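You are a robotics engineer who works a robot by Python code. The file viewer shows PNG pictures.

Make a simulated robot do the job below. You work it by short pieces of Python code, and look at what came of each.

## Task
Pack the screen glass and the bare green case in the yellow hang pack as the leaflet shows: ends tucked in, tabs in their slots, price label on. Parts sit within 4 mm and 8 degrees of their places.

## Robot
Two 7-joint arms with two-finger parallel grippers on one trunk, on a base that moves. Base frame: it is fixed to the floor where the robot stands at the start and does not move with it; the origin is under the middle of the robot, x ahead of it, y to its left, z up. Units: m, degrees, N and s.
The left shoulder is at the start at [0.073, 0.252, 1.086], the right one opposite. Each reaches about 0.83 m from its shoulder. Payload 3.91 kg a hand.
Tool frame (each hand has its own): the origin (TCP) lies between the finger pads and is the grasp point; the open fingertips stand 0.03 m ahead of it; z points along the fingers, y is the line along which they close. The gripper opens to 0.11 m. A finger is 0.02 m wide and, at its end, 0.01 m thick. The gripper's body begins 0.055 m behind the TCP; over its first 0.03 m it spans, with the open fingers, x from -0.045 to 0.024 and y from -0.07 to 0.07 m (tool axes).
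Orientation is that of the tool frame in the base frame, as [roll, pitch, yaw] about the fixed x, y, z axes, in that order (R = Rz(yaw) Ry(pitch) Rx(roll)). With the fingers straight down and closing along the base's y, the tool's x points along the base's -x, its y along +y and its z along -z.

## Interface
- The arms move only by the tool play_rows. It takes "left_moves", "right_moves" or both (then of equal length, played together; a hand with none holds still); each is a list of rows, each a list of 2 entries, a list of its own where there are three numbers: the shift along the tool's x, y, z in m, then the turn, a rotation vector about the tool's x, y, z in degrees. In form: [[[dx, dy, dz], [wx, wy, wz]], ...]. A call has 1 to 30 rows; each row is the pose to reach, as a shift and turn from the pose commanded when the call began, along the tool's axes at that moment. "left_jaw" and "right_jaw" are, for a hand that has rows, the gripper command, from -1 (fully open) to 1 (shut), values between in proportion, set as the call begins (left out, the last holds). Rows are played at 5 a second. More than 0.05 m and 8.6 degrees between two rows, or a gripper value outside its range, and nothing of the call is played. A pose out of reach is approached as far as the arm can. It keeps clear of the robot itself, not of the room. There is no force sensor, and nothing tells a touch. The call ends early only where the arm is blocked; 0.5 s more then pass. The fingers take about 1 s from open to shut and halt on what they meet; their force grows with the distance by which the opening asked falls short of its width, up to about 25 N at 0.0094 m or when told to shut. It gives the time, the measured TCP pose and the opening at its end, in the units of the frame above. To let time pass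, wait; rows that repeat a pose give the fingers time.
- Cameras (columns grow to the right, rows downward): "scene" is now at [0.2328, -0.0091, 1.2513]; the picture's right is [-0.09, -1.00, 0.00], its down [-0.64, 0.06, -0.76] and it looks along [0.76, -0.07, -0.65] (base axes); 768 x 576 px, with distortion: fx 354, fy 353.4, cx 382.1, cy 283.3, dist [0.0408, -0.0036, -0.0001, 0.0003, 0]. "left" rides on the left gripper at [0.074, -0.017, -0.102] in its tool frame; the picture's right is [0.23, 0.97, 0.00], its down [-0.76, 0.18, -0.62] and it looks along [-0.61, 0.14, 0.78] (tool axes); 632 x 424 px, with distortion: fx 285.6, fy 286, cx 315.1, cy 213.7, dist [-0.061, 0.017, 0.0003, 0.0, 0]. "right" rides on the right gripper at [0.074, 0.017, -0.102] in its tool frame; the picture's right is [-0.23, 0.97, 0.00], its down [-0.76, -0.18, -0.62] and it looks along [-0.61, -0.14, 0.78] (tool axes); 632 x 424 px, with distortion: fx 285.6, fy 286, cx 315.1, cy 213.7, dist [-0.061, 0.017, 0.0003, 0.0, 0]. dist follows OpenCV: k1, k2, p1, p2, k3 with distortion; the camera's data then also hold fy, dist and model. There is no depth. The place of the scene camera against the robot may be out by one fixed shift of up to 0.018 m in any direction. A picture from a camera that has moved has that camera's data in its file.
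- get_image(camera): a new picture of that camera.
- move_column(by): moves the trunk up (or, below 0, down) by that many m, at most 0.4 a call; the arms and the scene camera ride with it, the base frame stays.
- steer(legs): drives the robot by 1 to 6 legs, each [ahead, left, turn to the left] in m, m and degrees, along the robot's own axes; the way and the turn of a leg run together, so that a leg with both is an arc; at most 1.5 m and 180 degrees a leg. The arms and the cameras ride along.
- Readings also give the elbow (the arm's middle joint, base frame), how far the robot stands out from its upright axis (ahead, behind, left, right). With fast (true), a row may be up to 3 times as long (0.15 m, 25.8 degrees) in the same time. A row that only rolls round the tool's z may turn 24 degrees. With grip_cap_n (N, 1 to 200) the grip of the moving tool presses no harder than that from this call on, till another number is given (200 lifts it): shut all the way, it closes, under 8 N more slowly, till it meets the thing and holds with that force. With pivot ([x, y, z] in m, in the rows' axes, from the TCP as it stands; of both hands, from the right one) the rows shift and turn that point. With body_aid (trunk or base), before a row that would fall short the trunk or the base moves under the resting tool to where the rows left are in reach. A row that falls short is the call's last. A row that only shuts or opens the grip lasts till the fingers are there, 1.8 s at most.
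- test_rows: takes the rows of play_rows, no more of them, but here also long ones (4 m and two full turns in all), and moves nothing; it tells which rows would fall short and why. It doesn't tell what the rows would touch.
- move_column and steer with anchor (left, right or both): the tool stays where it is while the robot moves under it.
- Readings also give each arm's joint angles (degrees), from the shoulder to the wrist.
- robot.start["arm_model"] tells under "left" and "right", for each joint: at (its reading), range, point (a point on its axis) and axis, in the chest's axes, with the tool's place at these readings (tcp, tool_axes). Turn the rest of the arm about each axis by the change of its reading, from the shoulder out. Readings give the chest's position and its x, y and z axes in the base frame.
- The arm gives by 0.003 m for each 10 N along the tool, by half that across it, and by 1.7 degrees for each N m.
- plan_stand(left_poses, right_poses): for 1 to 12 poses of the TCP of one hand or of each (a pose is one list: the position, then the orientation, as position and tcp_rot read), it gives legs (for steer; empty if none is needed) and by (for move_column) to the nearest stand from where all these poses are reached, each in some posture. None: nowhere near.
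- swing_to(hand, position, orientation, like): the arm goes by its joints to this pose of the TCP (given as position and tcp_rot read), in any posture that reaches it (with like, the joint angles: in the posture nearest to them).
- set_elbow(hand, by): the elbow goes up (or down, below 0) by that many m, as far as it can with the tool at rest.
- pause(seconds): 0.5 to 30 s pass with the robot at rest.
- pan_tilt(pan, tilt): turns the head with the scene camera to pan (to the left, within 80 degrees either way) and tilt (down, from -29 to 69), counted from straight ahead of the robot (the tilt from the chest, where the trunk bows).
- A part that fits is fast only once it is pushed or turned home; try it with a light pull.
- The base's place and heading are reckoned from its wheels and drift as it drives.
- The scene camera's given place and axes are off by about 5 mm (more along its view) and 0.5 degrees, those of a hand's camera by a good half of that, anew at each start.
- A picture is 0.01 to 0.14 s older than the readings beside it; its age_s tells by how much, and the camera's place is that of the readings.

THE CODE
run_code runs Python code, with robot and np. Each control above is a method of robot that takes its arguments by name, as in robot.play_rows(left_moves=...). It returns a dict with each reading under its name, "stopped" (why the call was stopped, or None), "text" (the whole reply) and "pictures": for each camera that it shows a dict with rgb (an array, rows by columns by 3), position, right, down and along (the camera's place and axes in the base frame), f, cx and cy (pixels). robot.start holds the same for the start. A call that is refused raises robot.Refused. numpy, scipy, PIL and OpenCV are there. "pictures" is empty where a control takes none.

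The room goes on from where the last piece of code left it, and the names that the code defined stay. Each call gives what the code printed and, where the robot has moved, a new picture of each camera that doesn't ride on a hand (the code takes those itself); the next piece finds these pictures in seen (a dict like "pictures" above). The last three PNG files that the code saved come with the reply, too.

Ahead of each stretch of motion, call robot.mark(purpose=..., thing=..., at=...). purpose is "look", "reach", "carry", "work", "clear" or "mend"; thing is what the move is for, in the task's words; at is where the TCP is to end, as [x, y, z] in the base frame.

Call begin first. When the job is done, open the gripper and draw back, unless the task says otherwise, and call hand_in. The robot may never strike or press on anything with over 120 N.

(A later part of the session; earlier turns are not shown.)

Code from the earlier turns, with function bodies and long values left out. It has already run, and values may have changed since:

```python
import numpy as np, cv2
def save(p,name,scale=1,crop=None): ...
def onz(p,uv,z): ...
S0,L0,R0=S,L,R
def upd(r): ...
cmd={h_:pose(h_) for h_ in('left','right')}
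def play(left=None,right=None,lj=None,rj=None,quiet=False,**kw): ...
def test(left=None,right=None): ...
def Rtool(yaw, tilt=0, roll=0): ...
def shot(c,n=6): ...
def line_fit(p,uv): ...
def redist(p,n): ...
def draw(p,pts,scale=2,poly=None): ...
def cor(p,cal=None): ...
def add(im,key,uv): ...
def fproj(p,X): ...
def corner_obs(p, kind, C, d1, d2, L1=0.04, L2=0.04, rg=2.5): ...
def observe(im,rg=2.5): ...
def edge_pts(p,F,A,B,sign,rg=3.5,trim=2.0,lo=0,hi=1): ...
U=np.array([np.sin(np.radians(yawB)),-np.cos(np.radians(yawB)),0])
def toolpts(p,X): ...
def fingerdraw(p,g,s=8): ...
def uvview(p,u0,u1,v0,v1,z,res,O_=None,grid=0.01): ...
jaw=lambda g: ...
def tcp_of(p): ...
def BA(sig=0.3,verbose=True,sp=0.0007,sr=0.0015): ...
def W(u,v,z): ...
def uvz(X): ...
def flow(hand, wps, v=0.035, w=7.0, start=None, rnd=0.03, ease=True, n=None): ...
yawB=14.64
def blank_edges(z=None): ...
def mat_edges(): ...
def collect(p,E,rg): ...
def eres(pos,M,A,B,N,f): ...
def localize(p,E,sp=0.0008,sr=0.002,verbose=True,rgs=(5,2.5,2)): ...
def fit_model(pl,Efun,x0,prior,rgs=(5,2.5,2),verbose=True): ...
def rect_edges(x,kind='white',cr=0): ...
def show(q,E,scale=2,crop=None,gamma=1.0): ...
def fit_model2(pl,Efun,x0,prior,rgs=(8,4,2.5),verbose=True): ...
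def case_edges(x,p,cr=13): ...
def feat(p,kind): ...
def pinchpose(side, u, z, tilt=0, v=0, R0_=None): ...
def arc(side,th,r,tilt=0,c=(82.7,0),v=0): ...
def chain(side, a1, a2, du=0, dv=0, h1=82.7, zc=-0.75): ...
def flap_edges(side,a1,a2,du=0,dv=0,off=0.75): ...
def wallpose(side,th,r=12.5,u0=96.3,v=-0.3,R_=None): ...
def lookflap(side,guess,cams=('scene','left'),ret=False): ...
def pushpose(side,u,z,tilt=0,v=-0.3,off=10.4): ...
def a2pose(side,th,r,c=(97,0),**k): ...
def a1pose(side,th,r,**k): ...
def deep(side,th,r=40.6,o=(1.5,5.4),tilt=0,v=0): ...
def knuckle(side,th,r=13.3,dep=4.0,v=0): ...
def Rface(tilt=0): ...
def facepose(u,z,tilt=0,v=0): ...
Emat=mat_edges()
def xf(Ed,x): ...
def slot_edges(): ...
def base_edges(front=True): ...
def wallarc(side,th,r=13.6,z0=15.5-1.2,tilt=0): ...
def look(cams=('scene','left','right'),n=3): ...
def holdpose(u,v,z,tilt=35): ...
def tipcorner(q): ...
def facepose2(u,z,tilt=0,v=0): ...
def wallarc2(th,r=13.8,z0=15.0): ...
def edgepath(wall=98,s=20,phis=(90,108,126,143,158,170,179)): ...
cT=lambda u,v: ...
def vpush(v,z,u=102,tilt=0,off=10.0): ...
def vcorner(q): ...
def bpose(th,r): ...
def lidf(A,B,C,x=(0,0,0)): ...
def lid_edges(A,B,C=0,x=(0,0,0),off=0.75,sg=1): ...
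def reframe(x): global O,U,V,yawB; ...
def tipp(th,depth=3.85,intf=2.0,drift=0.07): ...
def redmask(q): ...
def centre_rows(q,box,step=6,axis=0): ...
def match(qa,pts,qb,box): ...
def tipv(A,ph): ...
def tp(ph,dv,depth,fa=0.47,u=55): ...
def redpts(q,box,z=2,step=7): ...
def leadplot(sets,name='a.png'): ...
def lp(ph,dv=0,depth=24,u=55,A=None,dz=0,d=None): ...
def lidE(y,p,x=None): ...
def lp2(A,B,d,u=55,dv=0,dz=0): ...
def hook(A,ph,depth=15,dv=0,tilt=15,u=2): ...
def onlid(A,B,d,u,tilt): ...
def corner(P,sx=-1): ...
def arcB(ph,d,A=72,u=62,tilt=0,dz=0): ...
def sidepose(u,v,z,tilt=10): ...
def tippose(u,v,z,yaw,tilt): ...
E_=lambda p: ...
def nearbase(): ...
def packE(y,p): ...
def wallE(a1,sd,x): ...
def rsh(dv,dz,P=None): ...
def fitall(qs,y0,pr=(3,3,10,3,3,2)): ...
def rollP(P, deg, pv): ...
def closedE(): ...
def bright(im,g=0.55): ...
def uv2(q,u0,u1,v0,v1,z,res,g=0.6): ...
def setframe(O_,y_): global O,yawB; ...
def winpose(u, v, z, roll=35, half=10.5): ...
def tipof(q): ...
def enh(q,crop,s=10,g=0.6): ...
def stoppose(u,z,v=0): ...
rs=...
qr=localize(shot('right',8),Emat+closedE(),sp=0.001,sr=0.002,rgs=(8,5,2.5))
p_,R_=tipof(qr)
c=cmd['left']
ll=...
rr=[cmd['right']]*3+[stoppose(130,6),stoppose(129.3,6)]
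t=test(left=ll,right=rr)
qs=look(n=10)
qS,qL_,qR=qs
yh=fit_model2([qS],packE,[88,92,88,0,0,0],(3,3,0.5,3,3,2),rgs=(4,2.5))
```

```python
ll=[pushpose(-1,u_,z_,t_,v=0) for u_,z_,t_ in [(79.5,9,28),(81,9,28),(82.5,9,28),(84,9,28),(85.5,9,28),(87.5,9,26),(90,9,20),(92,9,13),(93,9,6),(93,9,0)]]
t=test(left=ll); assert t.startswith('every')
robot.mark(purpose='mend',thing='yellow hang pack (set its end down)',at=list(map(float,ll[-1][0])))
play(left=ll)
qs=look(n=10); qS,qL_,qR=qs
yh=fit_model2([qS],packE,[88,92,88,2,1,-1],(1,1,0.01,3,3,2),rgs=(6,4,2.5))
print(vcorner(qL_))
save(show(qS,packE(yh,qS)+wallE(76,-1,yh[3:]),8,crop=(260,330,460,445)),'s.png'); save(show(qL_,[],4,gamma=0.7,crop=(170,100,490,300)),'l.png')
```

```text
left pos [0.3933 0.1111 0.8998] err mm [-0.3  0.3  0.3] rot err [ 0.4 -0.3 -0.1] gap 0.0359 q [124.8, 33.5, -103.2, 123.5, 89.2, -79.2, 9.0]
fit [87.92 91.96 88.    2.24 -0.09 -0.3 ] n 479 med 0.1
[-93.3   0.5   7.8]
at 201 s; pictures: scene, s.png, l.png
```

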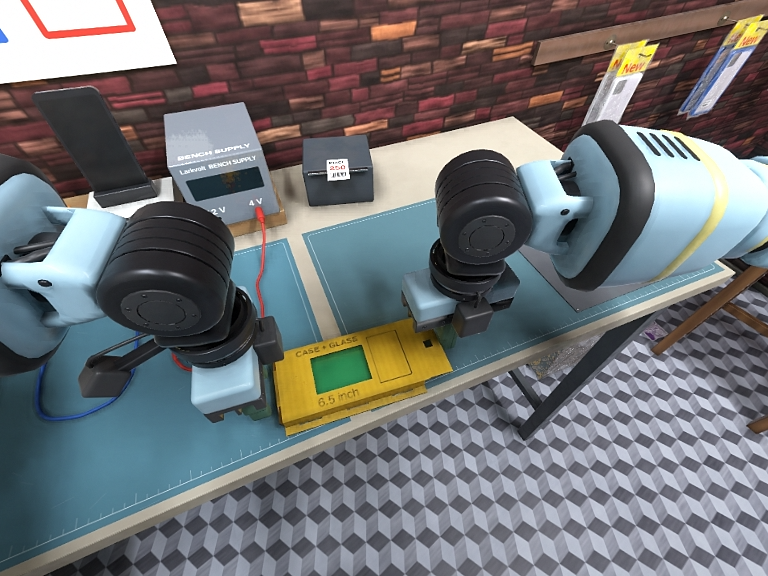

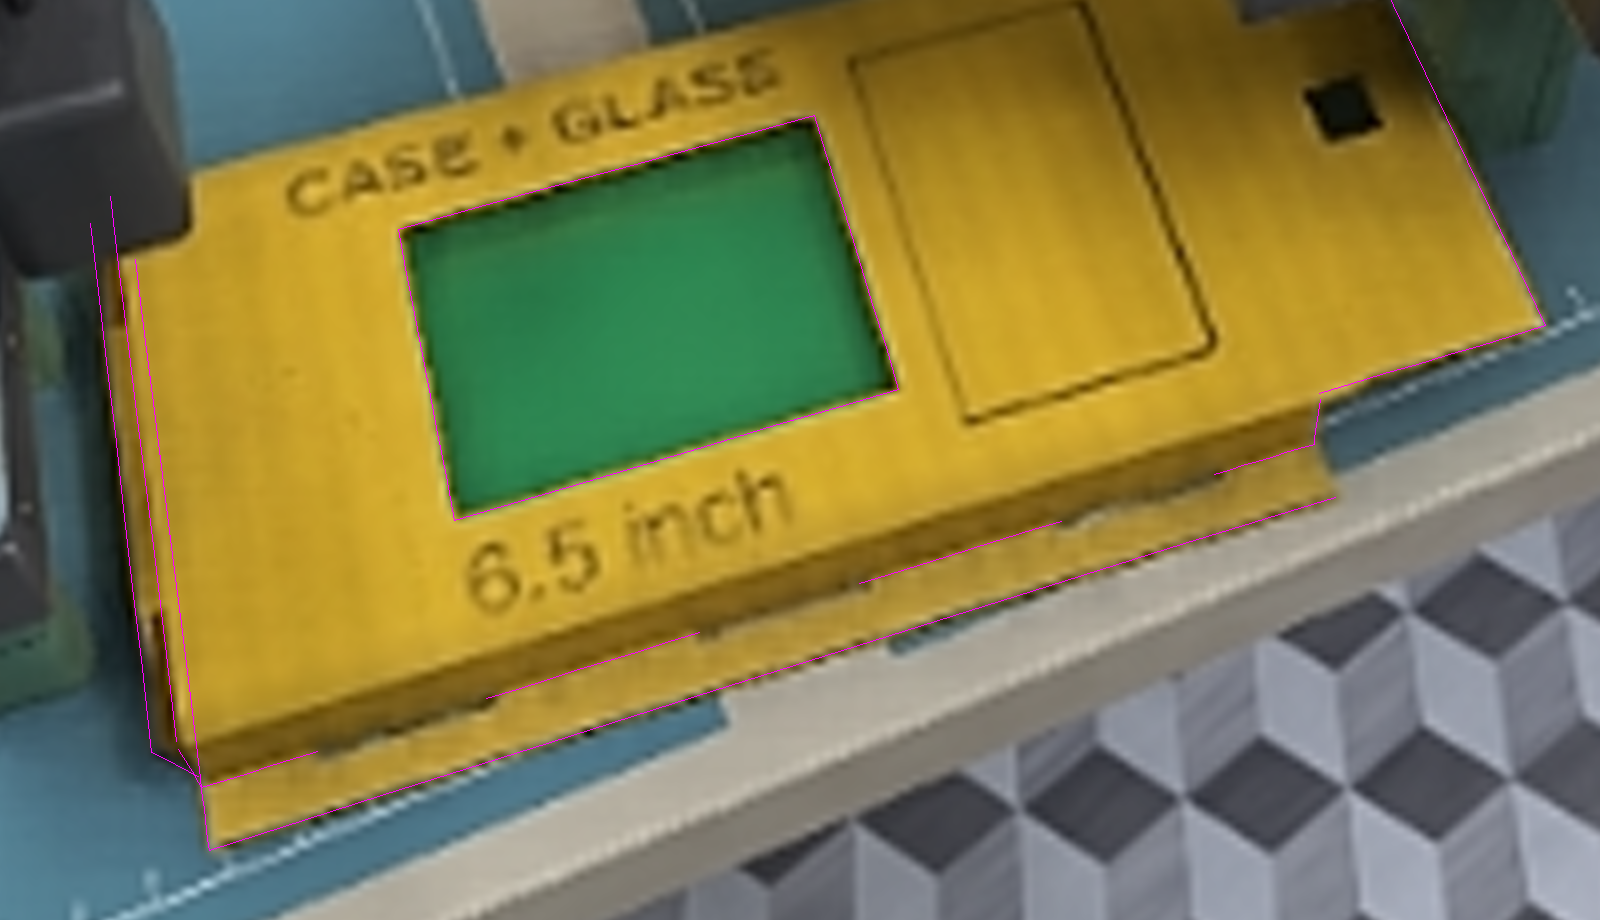

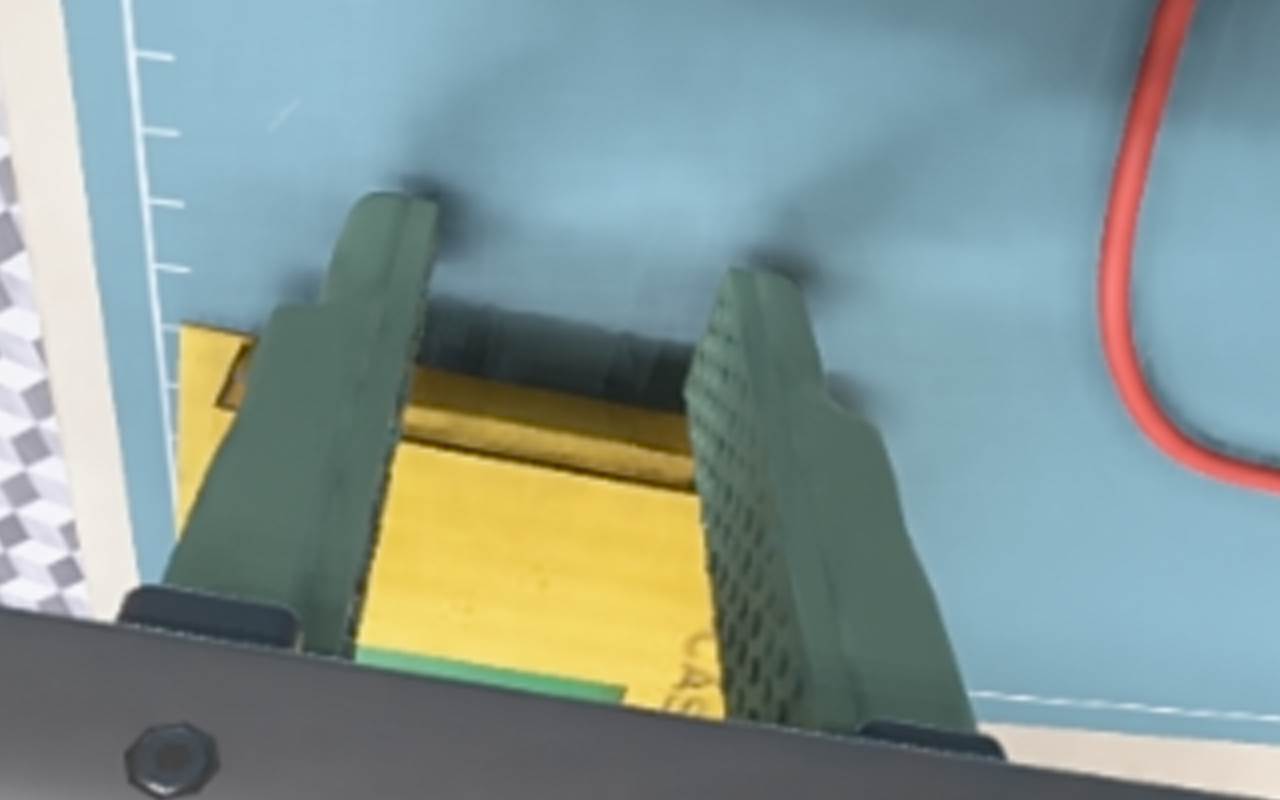

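```python
reframe(yh[3:])
Rc0=cmd['right']
ll=[pushpose(-1,u_,z_,0,v=0) for u_,z_ in [(92,9),(88.5,9),(86,8.9),(84,8.8),(82.2,8.7),(81,8.6)]]
rr=[(Rc0[0]-U*d_/1000,Rc0[1]) for d_ in (0,0,0.4,0.9,1.4,1.8)]
t=test(left=ll,right=rr); assert t.startswith('every')
robot.mark(purpose='work',thing='left end of the yellow hang pack (tuck in)',at=list(map(float,ll[-1][0])))
play(left=ll,right=rr)
qs=look(n=10); qS,qL_,qR=qs
yh=fit_model2([qS],packE,[88,92,88,0,0,0],(1,1,0.01,3,3,2),rgs=(6,4,2.5))
print(vcorner(qL_))
save(show(qS,wallE(76,-1,yh[3:]),8,crop=(260,330,460,445)),'s.png'); save(show(qL_,[],4,gamma=0.7,crop=(170,100,490,300)),'l.png')
```

```text
left pos [0.3954 0.0989 0.899 ] err mm [-1.   2.1 -0.1] rot err [ 0.5 -0.3  0.2] gap 0.0359 q [124.4, 31.1, -102.8, 121.8, 89.4, -79.5, 9.7]
right pos [ 0.4336 -0.1196  0.8963] err mm [ 1.3 -2.8 -0.2] rot err [-0.2 -0.  -0.3] gap 0.0 q [111.1, 34.8, -88.2, 115.9, 83.7, -90.8, -108.4]
fit [87.29 93.09 88.    1.01  0.14  0.04] n 475 med 0.11
[-83.4   0.3   7.6]
at 202 s; pictures: scene, s.png, l.png
```

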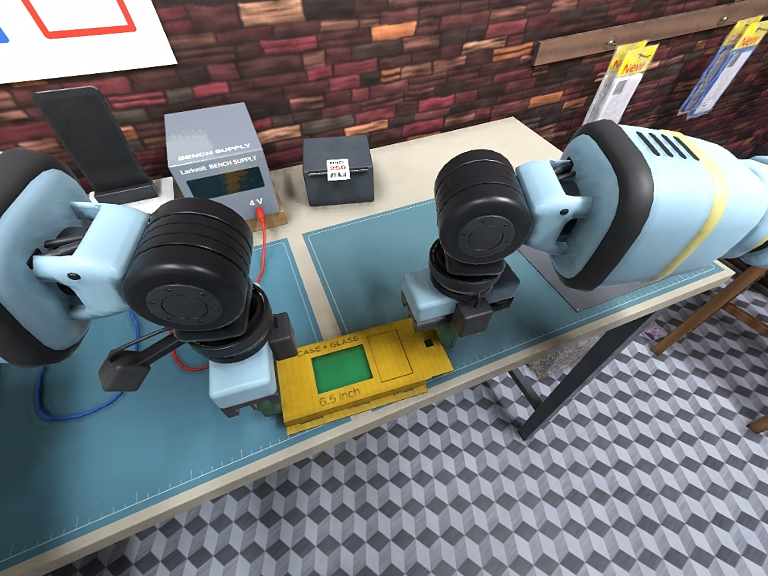

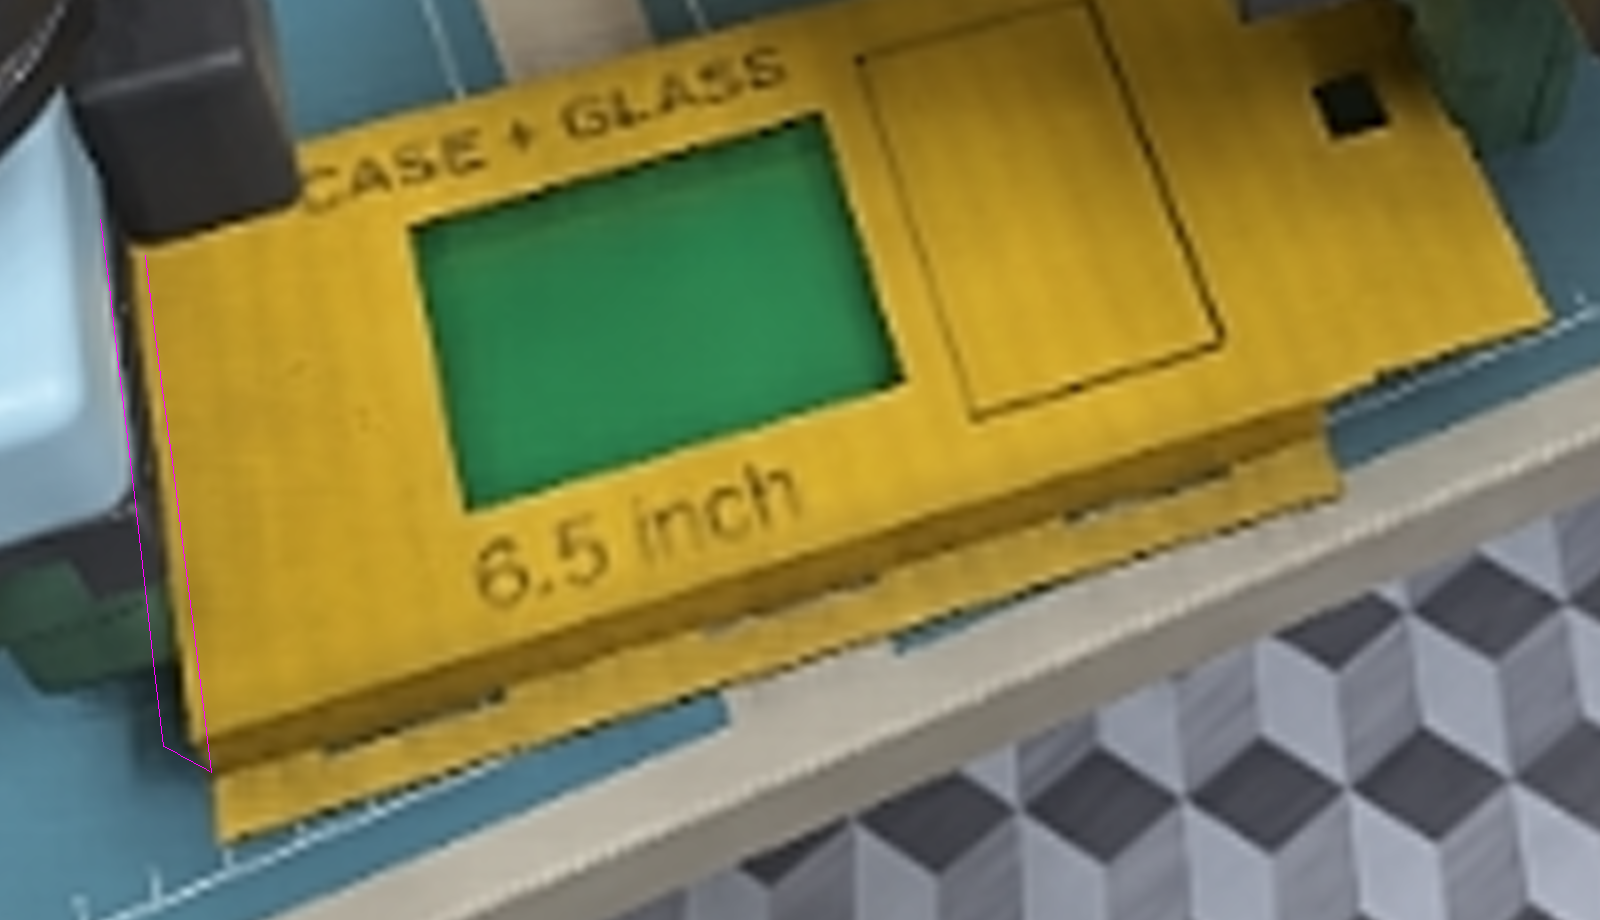

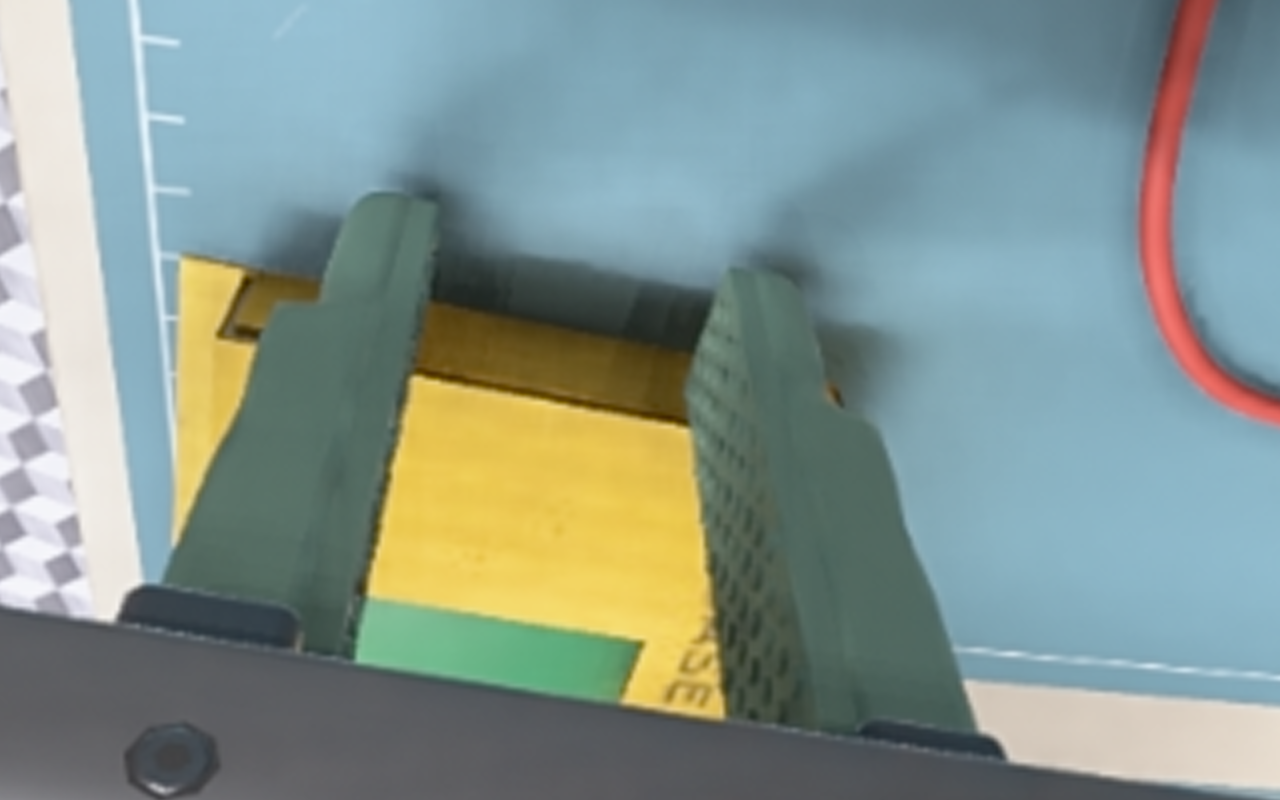

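```python
ll=[pushpose(-1,u_,z_,t_,v=0) for u_,z_,t_ in [(80.8,8.7,5),(80.2,8.9,11),(79.6,9,17),(79,9,22),(78.5,9,26)]]
t=test(left=ll); assert t.startswith('every')
robot.mark(purpose='work',thing='left end of the yellow hang pack (tuck in)',at=list(map(float,ll[-1][0])))
play(left=ll)
qs=look(n=10); qS,qL_,qR=qs
yh=fit_model2([qS],packE,[88,92,88,1,0,0],(1,1,0.01,3,3,2),rgs=(6,4,2.5))
print(vcorner(qL_))
save(show(qS,[],8,crop=(250,330,450,445)),'s.png'); save(show(qL_,[],6,gamma=0.7,crop=(190,130,410,270)),'l.png')
```

```text
left pos [0.3955 0.1091 0.8919] err mm [ 0.7  2.8 -0. ] rot err [0.6 0.  0.2] gap 0.0359 q [115.9, 49.3, -99.3, 129.9, 81.4, -57.2, 0.9]
fit [87.41 92.9  88.    1.3   0.15  0.05] n 481 med 0.11
[-80.6   0.7   6.4]
at 204 s; pictures: scene, s.png, l.png
```

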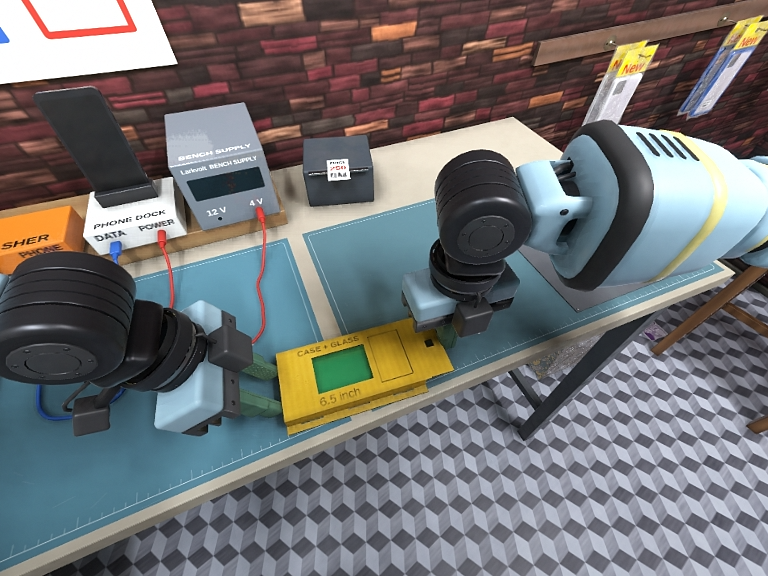

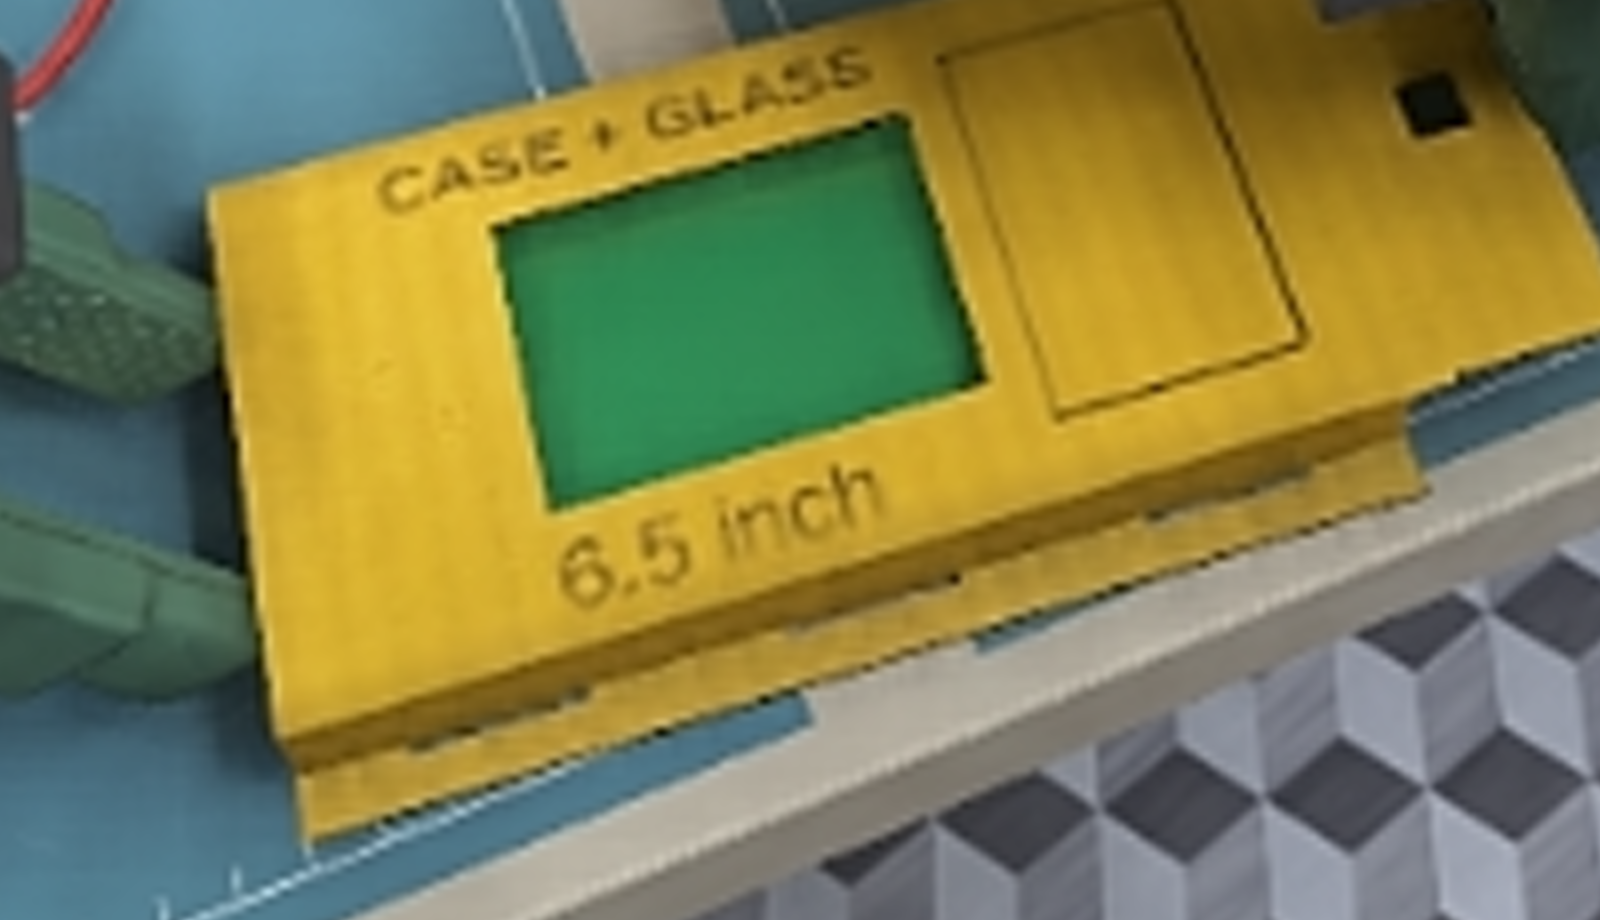

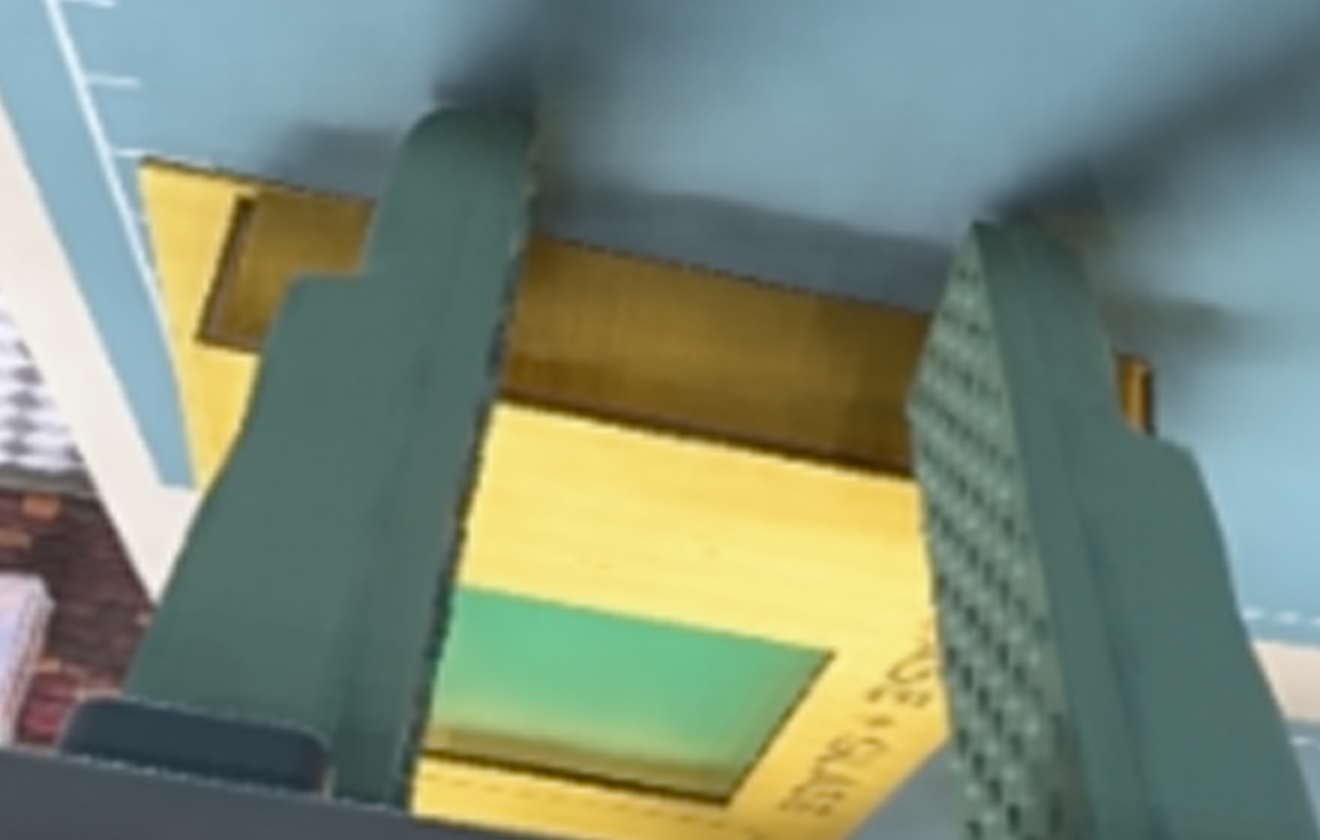

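```python
robot.mark(purpose='work',thing='left end of the yellow hang pack (hold to set)',at=list(map(float,pushpose(-1,77.2,9,26,v=0)[0])))
play(left=[pushpose(-1,77.8,9,26,v=0),pushpose(-1,77.2,9,26,v=0)])
upd(robot.pause(seconds=12))
qs=look(n=12); qS,qL_,qR=qs
yh=fit_model2([qS],packE,[88,92,88,1,0,0],(1,1,0.01,3,3,2),rgs=(6,4,2.5))
print(vcorner(qL_))
save(show(qL_,[],6,gamma=0.7,crop=(190,130,410,270)),'l.png')
save(show(qS,[],10,crop=(295,130,385,215)),'s.png')
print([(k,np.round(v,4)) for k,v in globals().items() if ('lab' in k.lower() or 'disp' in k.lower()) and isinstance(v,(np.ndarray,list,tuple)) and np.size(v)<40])
```

```text
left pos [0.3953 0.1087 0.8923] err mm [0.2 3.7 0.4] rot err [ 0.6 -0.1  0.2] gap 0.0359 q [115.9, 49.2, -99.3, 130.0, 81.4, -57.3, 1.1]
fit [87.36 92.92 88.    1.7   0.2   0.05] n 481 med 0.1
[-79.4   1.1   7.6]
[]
at 216 s; pictures: scene, l.png, s.png
```

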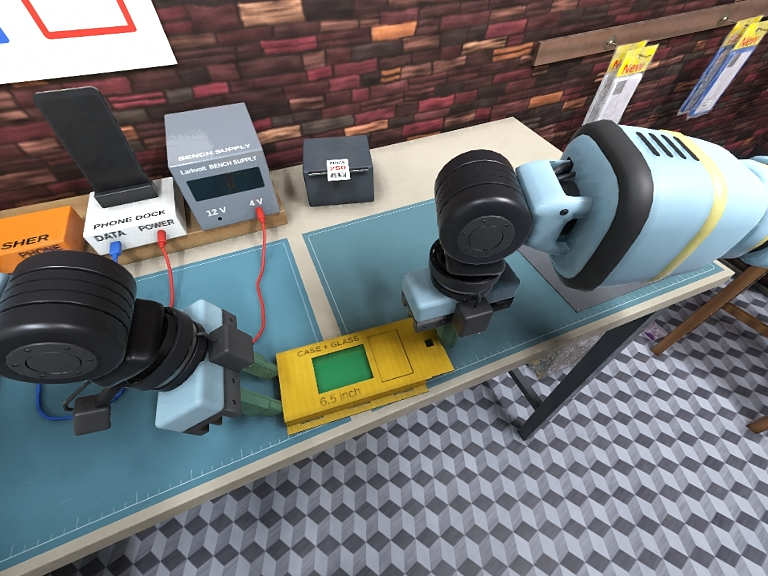

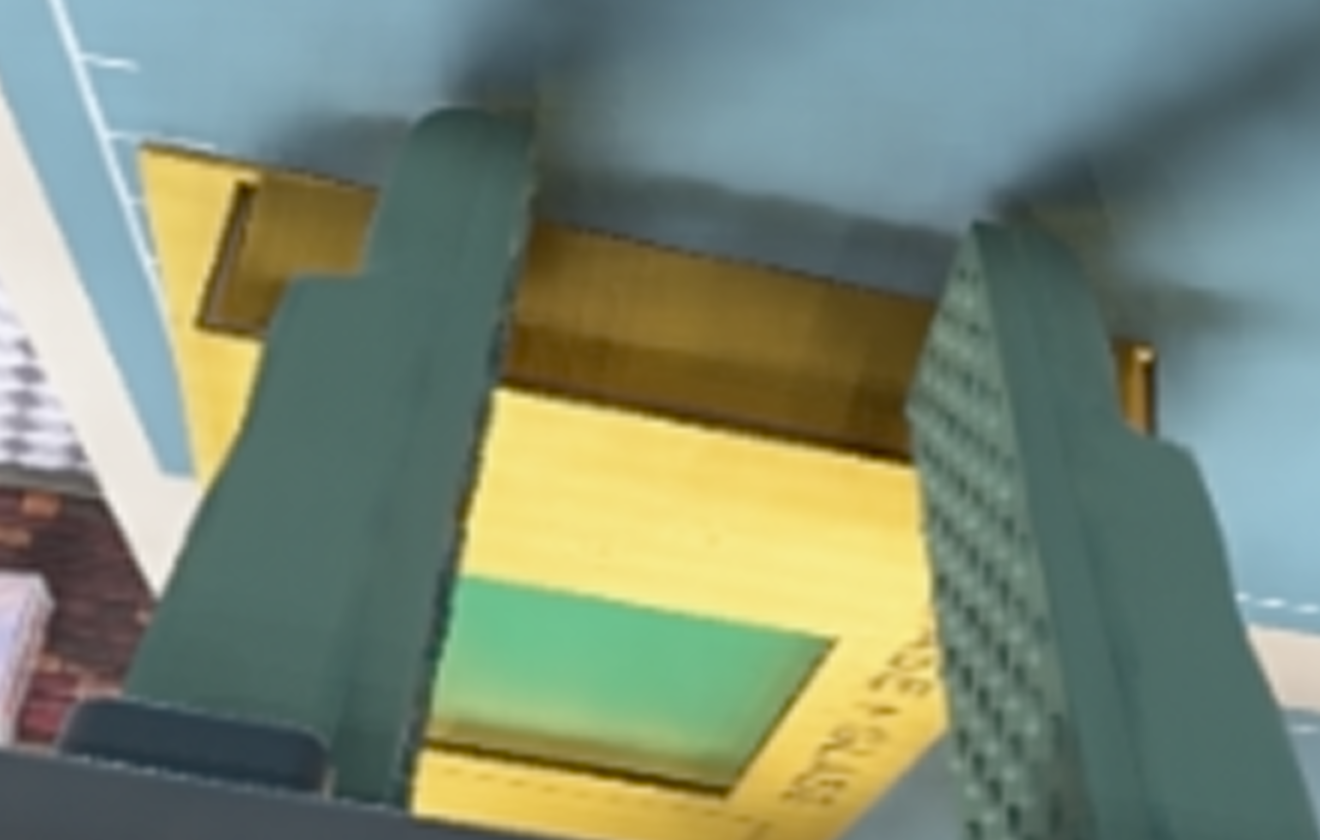

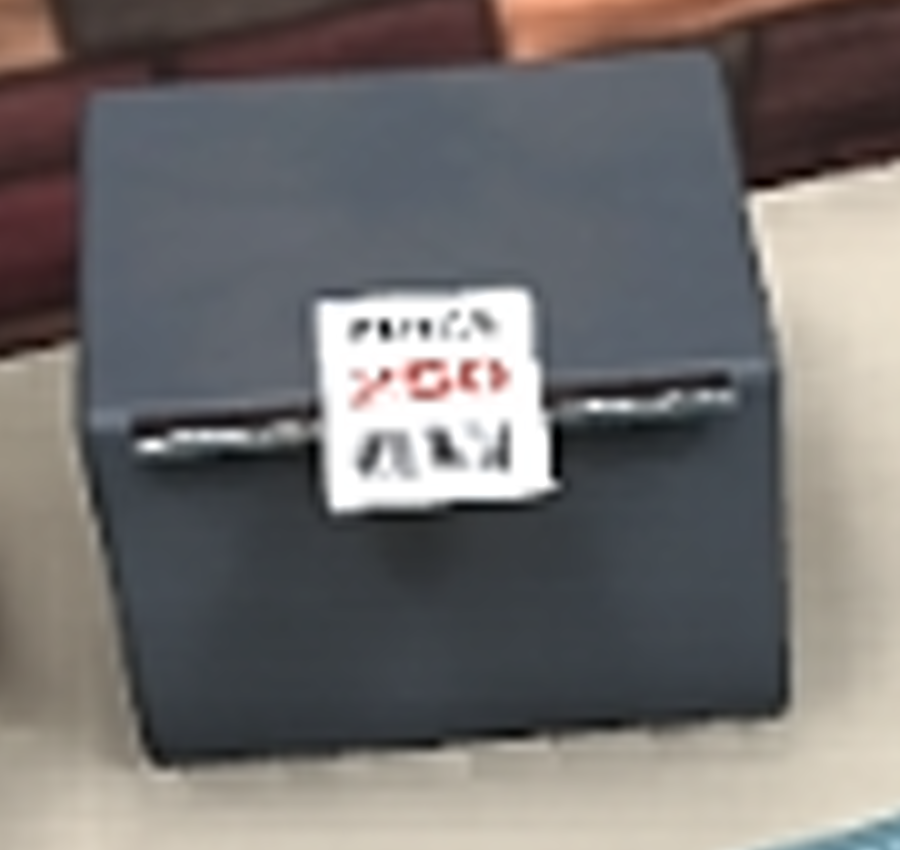

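```python
reframe(yh[3:])
cs=np.array([(295+31.2,130+29.8),(295+53.0,130+28.3),(295+55.6,130+49.2),(295+32.8,130+51.2)])-0.5
print(onz(qS,cs,0.932).round(4))
print('bar',onz(qS,np.array([(295+13.3,130+44.5),(295+73.5,130+39.6)])-0.5,0.929).round(4))
print('box top front',onz(qS,np.array([(295+8.5,130+41.8),(295+77.5,130+36.0)])-0.5,0.931).round(4),'bottom',onz(qS,np.array([(295+15,130+77),(295+79,130+71.3)])-0.5,0.8605).round(4))
s0c=cor(dict(S0,cam='scene')) if 'cam' not in S0 else cor(S0)
s0c=localize(dict(robot.start['pictures']['scene'],cam='scene',rgb=robot.start['pictures']['scene']['rgb'].astype(np.float32)),Emat,sp=0.002,sr=0.003)
P0=redpts(s0c,(160,300,310,440)); P1=redpts(qS,(150,225,285,400)); P2=redpts(qL_,(400,0,632,300))
leadplot([(P0,(0,0,0)),(P1,(255,0,0)),(P2,(0,160,0))])
```

```text
[[ 0.7815  0.0122  0.932 ]
 [ 0.7809 -0.0257  0.932 ]
 [ 0.7181 -0.0252  0.932 ]
 [ 0.7178  0.0121  0.932 ]]
bar [[ 0.7459  0.0439  0.929 ]
 [ 0.7461 -0.0578  0.929 ]]
box top front [[ 0.7518  0.0515  0.931 ]
 [ 0.7527 -0.0655  0.931 ]] bottom [[ 0.7481  0.0523  0.8605]
 [ 0.7482 -0.0658  0.8605]]
scene n 822 med 0.06 d [0.  0.3 0.3] [-0.04  0.07 -0.02]
at 216 s; pictures: a.png
```

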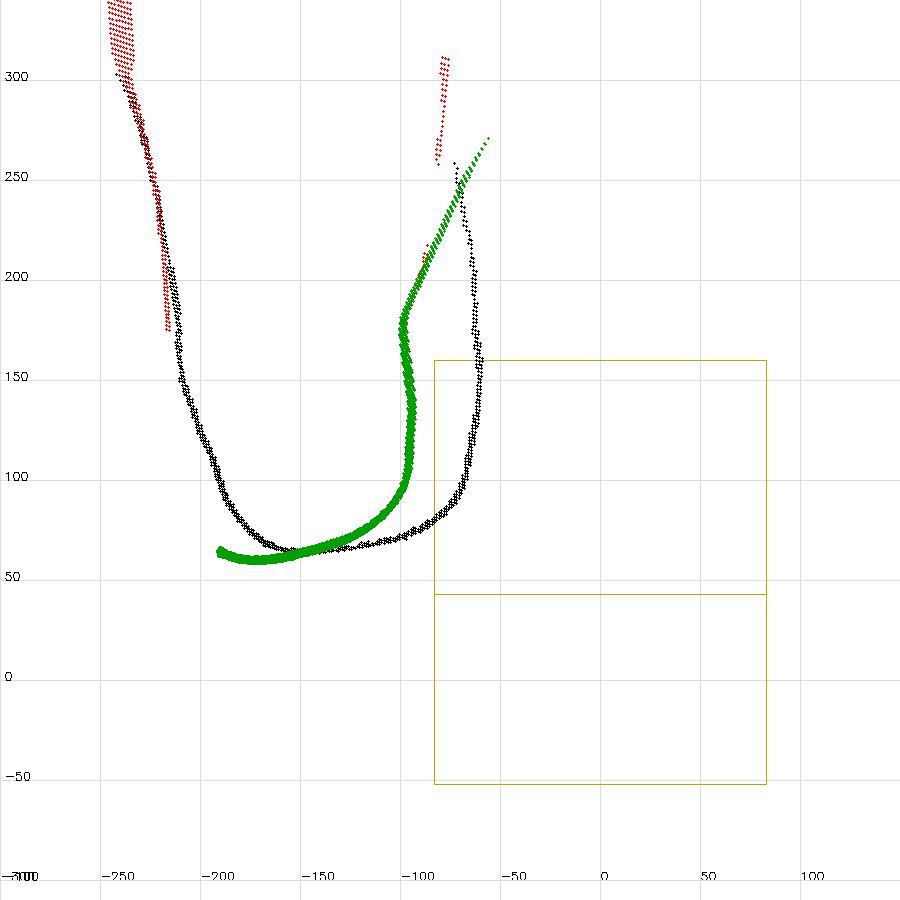

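```python
def labpose(X,yaw,tilt):
    R_=Rtool(180+yaw,-tilt); return np.array(X)-R_@np.array([-0.01,0,0.03]),R_
Rc0=cmd['right']; r_off=(Rc0[0]+U*0.005,Rc0[1]); r_up=(Rc0[0]+U*0.008+np.array([0,0,0.035]),Rc0[1])
for tl in (25,30,35,40):
    pre=labpose([0.700,-0.0066,0.957],0,tl); g=labpose([0.727,-0.0066,0.927],0,tl)
    back=labpose([0.68,-0.0066,0.945],0,tl); pl=labpose(W(51,-20,0.880),yawB,tl+7)
    print(tl,test(right=[r_up,pre,g,back,(pl[0]+[0,0,0.04],pl[1]),pl]))
```

```text
25 every row is in reach
30 every row is in reach
35 every row is in reach
40 every row is in reach
at 216 s; pictures: scene
```

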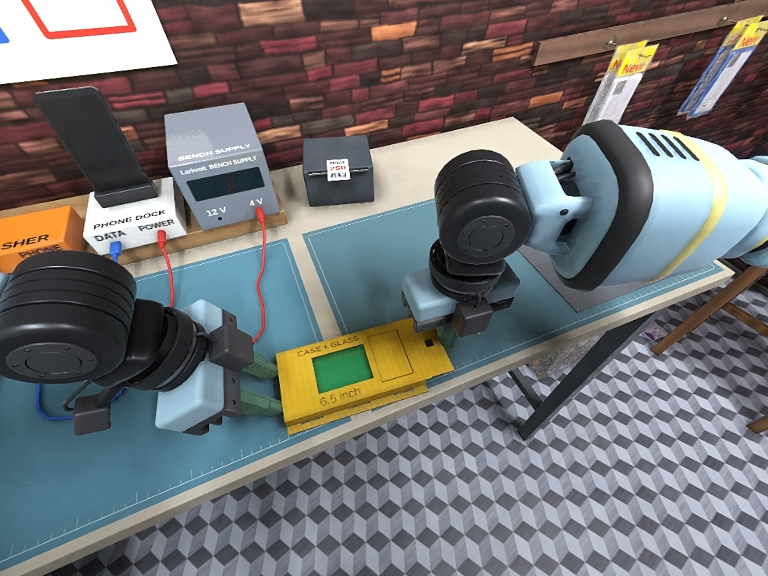

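```python
Lc0=cmd['left']; Rc0=cmd['right']
l0=[(Lc0[0]-U*d_/1000,Lc0[1]) for d_ in (2,5,10)]; r0=[(Rc0[0]+U*d_/1000,Rc0[1]) for d_ in (1.5,3.5,7)]
lA=l0+flow('left',[pushpose(-1,110,25,24,v=0),pushpose(-1,150,100,10,v=10)],v=0.025,w=6,rnd=0.015,start=l0[-1])
pre=labpose([0.703,-0.0066,0.962],0,25)
rA=r0+flow('right',[(r0[-1][0]+U*0.004+np.array([0,0,0.04]),Rc0[1]),labpose([0.62,-0.035,0.965],3,18),pre],v=0.035,w=6,rnd=0.03,start=r0[-1])
t=test(left=lA,right=rA); print(len(lA),len(rA),t); assert t.startswith('every')
robot.mark(purpose='clear',thing='yellow hang pack',at=list(map(float,r0[-1][0])))
play(left=l0,right=r0,quiet=True)
robot.mark(purpose='reach',thing='price label',at=list(map(float,pre[0])))
play(left=lA[3:],right=rA[3:],lj=-1,rj=jaw(0.052))
qs=look(n=10); qS,qL_,qR=qs
yh=fit_model2([qS],packE,[88,92,88,-1,0,0],(1,1,0.01,3,3,2),rgs=(6,4,2.5))
save(show(qS,[],8,crop=(260,310,460,445)),'s.png'); save(show(qL_,[],2,gamma=0.8),'l.png'); save(show(qR,[],2,gamma=0.9),'r.png')
```

```text
10 15 every row is in reach
left pos [0.3961 0.1701 0.9893] err mm [1.5 0.2 1.1] rot err [-0.2 -0.   0.1] gap 0.1096 q [134.5, 52.0, -95.8, 129.1, 102.5, -78.9, -4.0]
right pos [ 0.7005 -0.0079  0.9944] err mm [ 1.1 -1.3  1. ] rot err [ 0.2  0.2 -0. ] gap 0.0523 q [123.0, 0.3, -87.6, 50.2, 72.7, -78.6, -128.7]
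fit [87.33 92.87 88.   -9.33 -0.2  -0.18] n 524 med 0.1
at 220 s; pictures: scene, s.png, l.png, r.png
```

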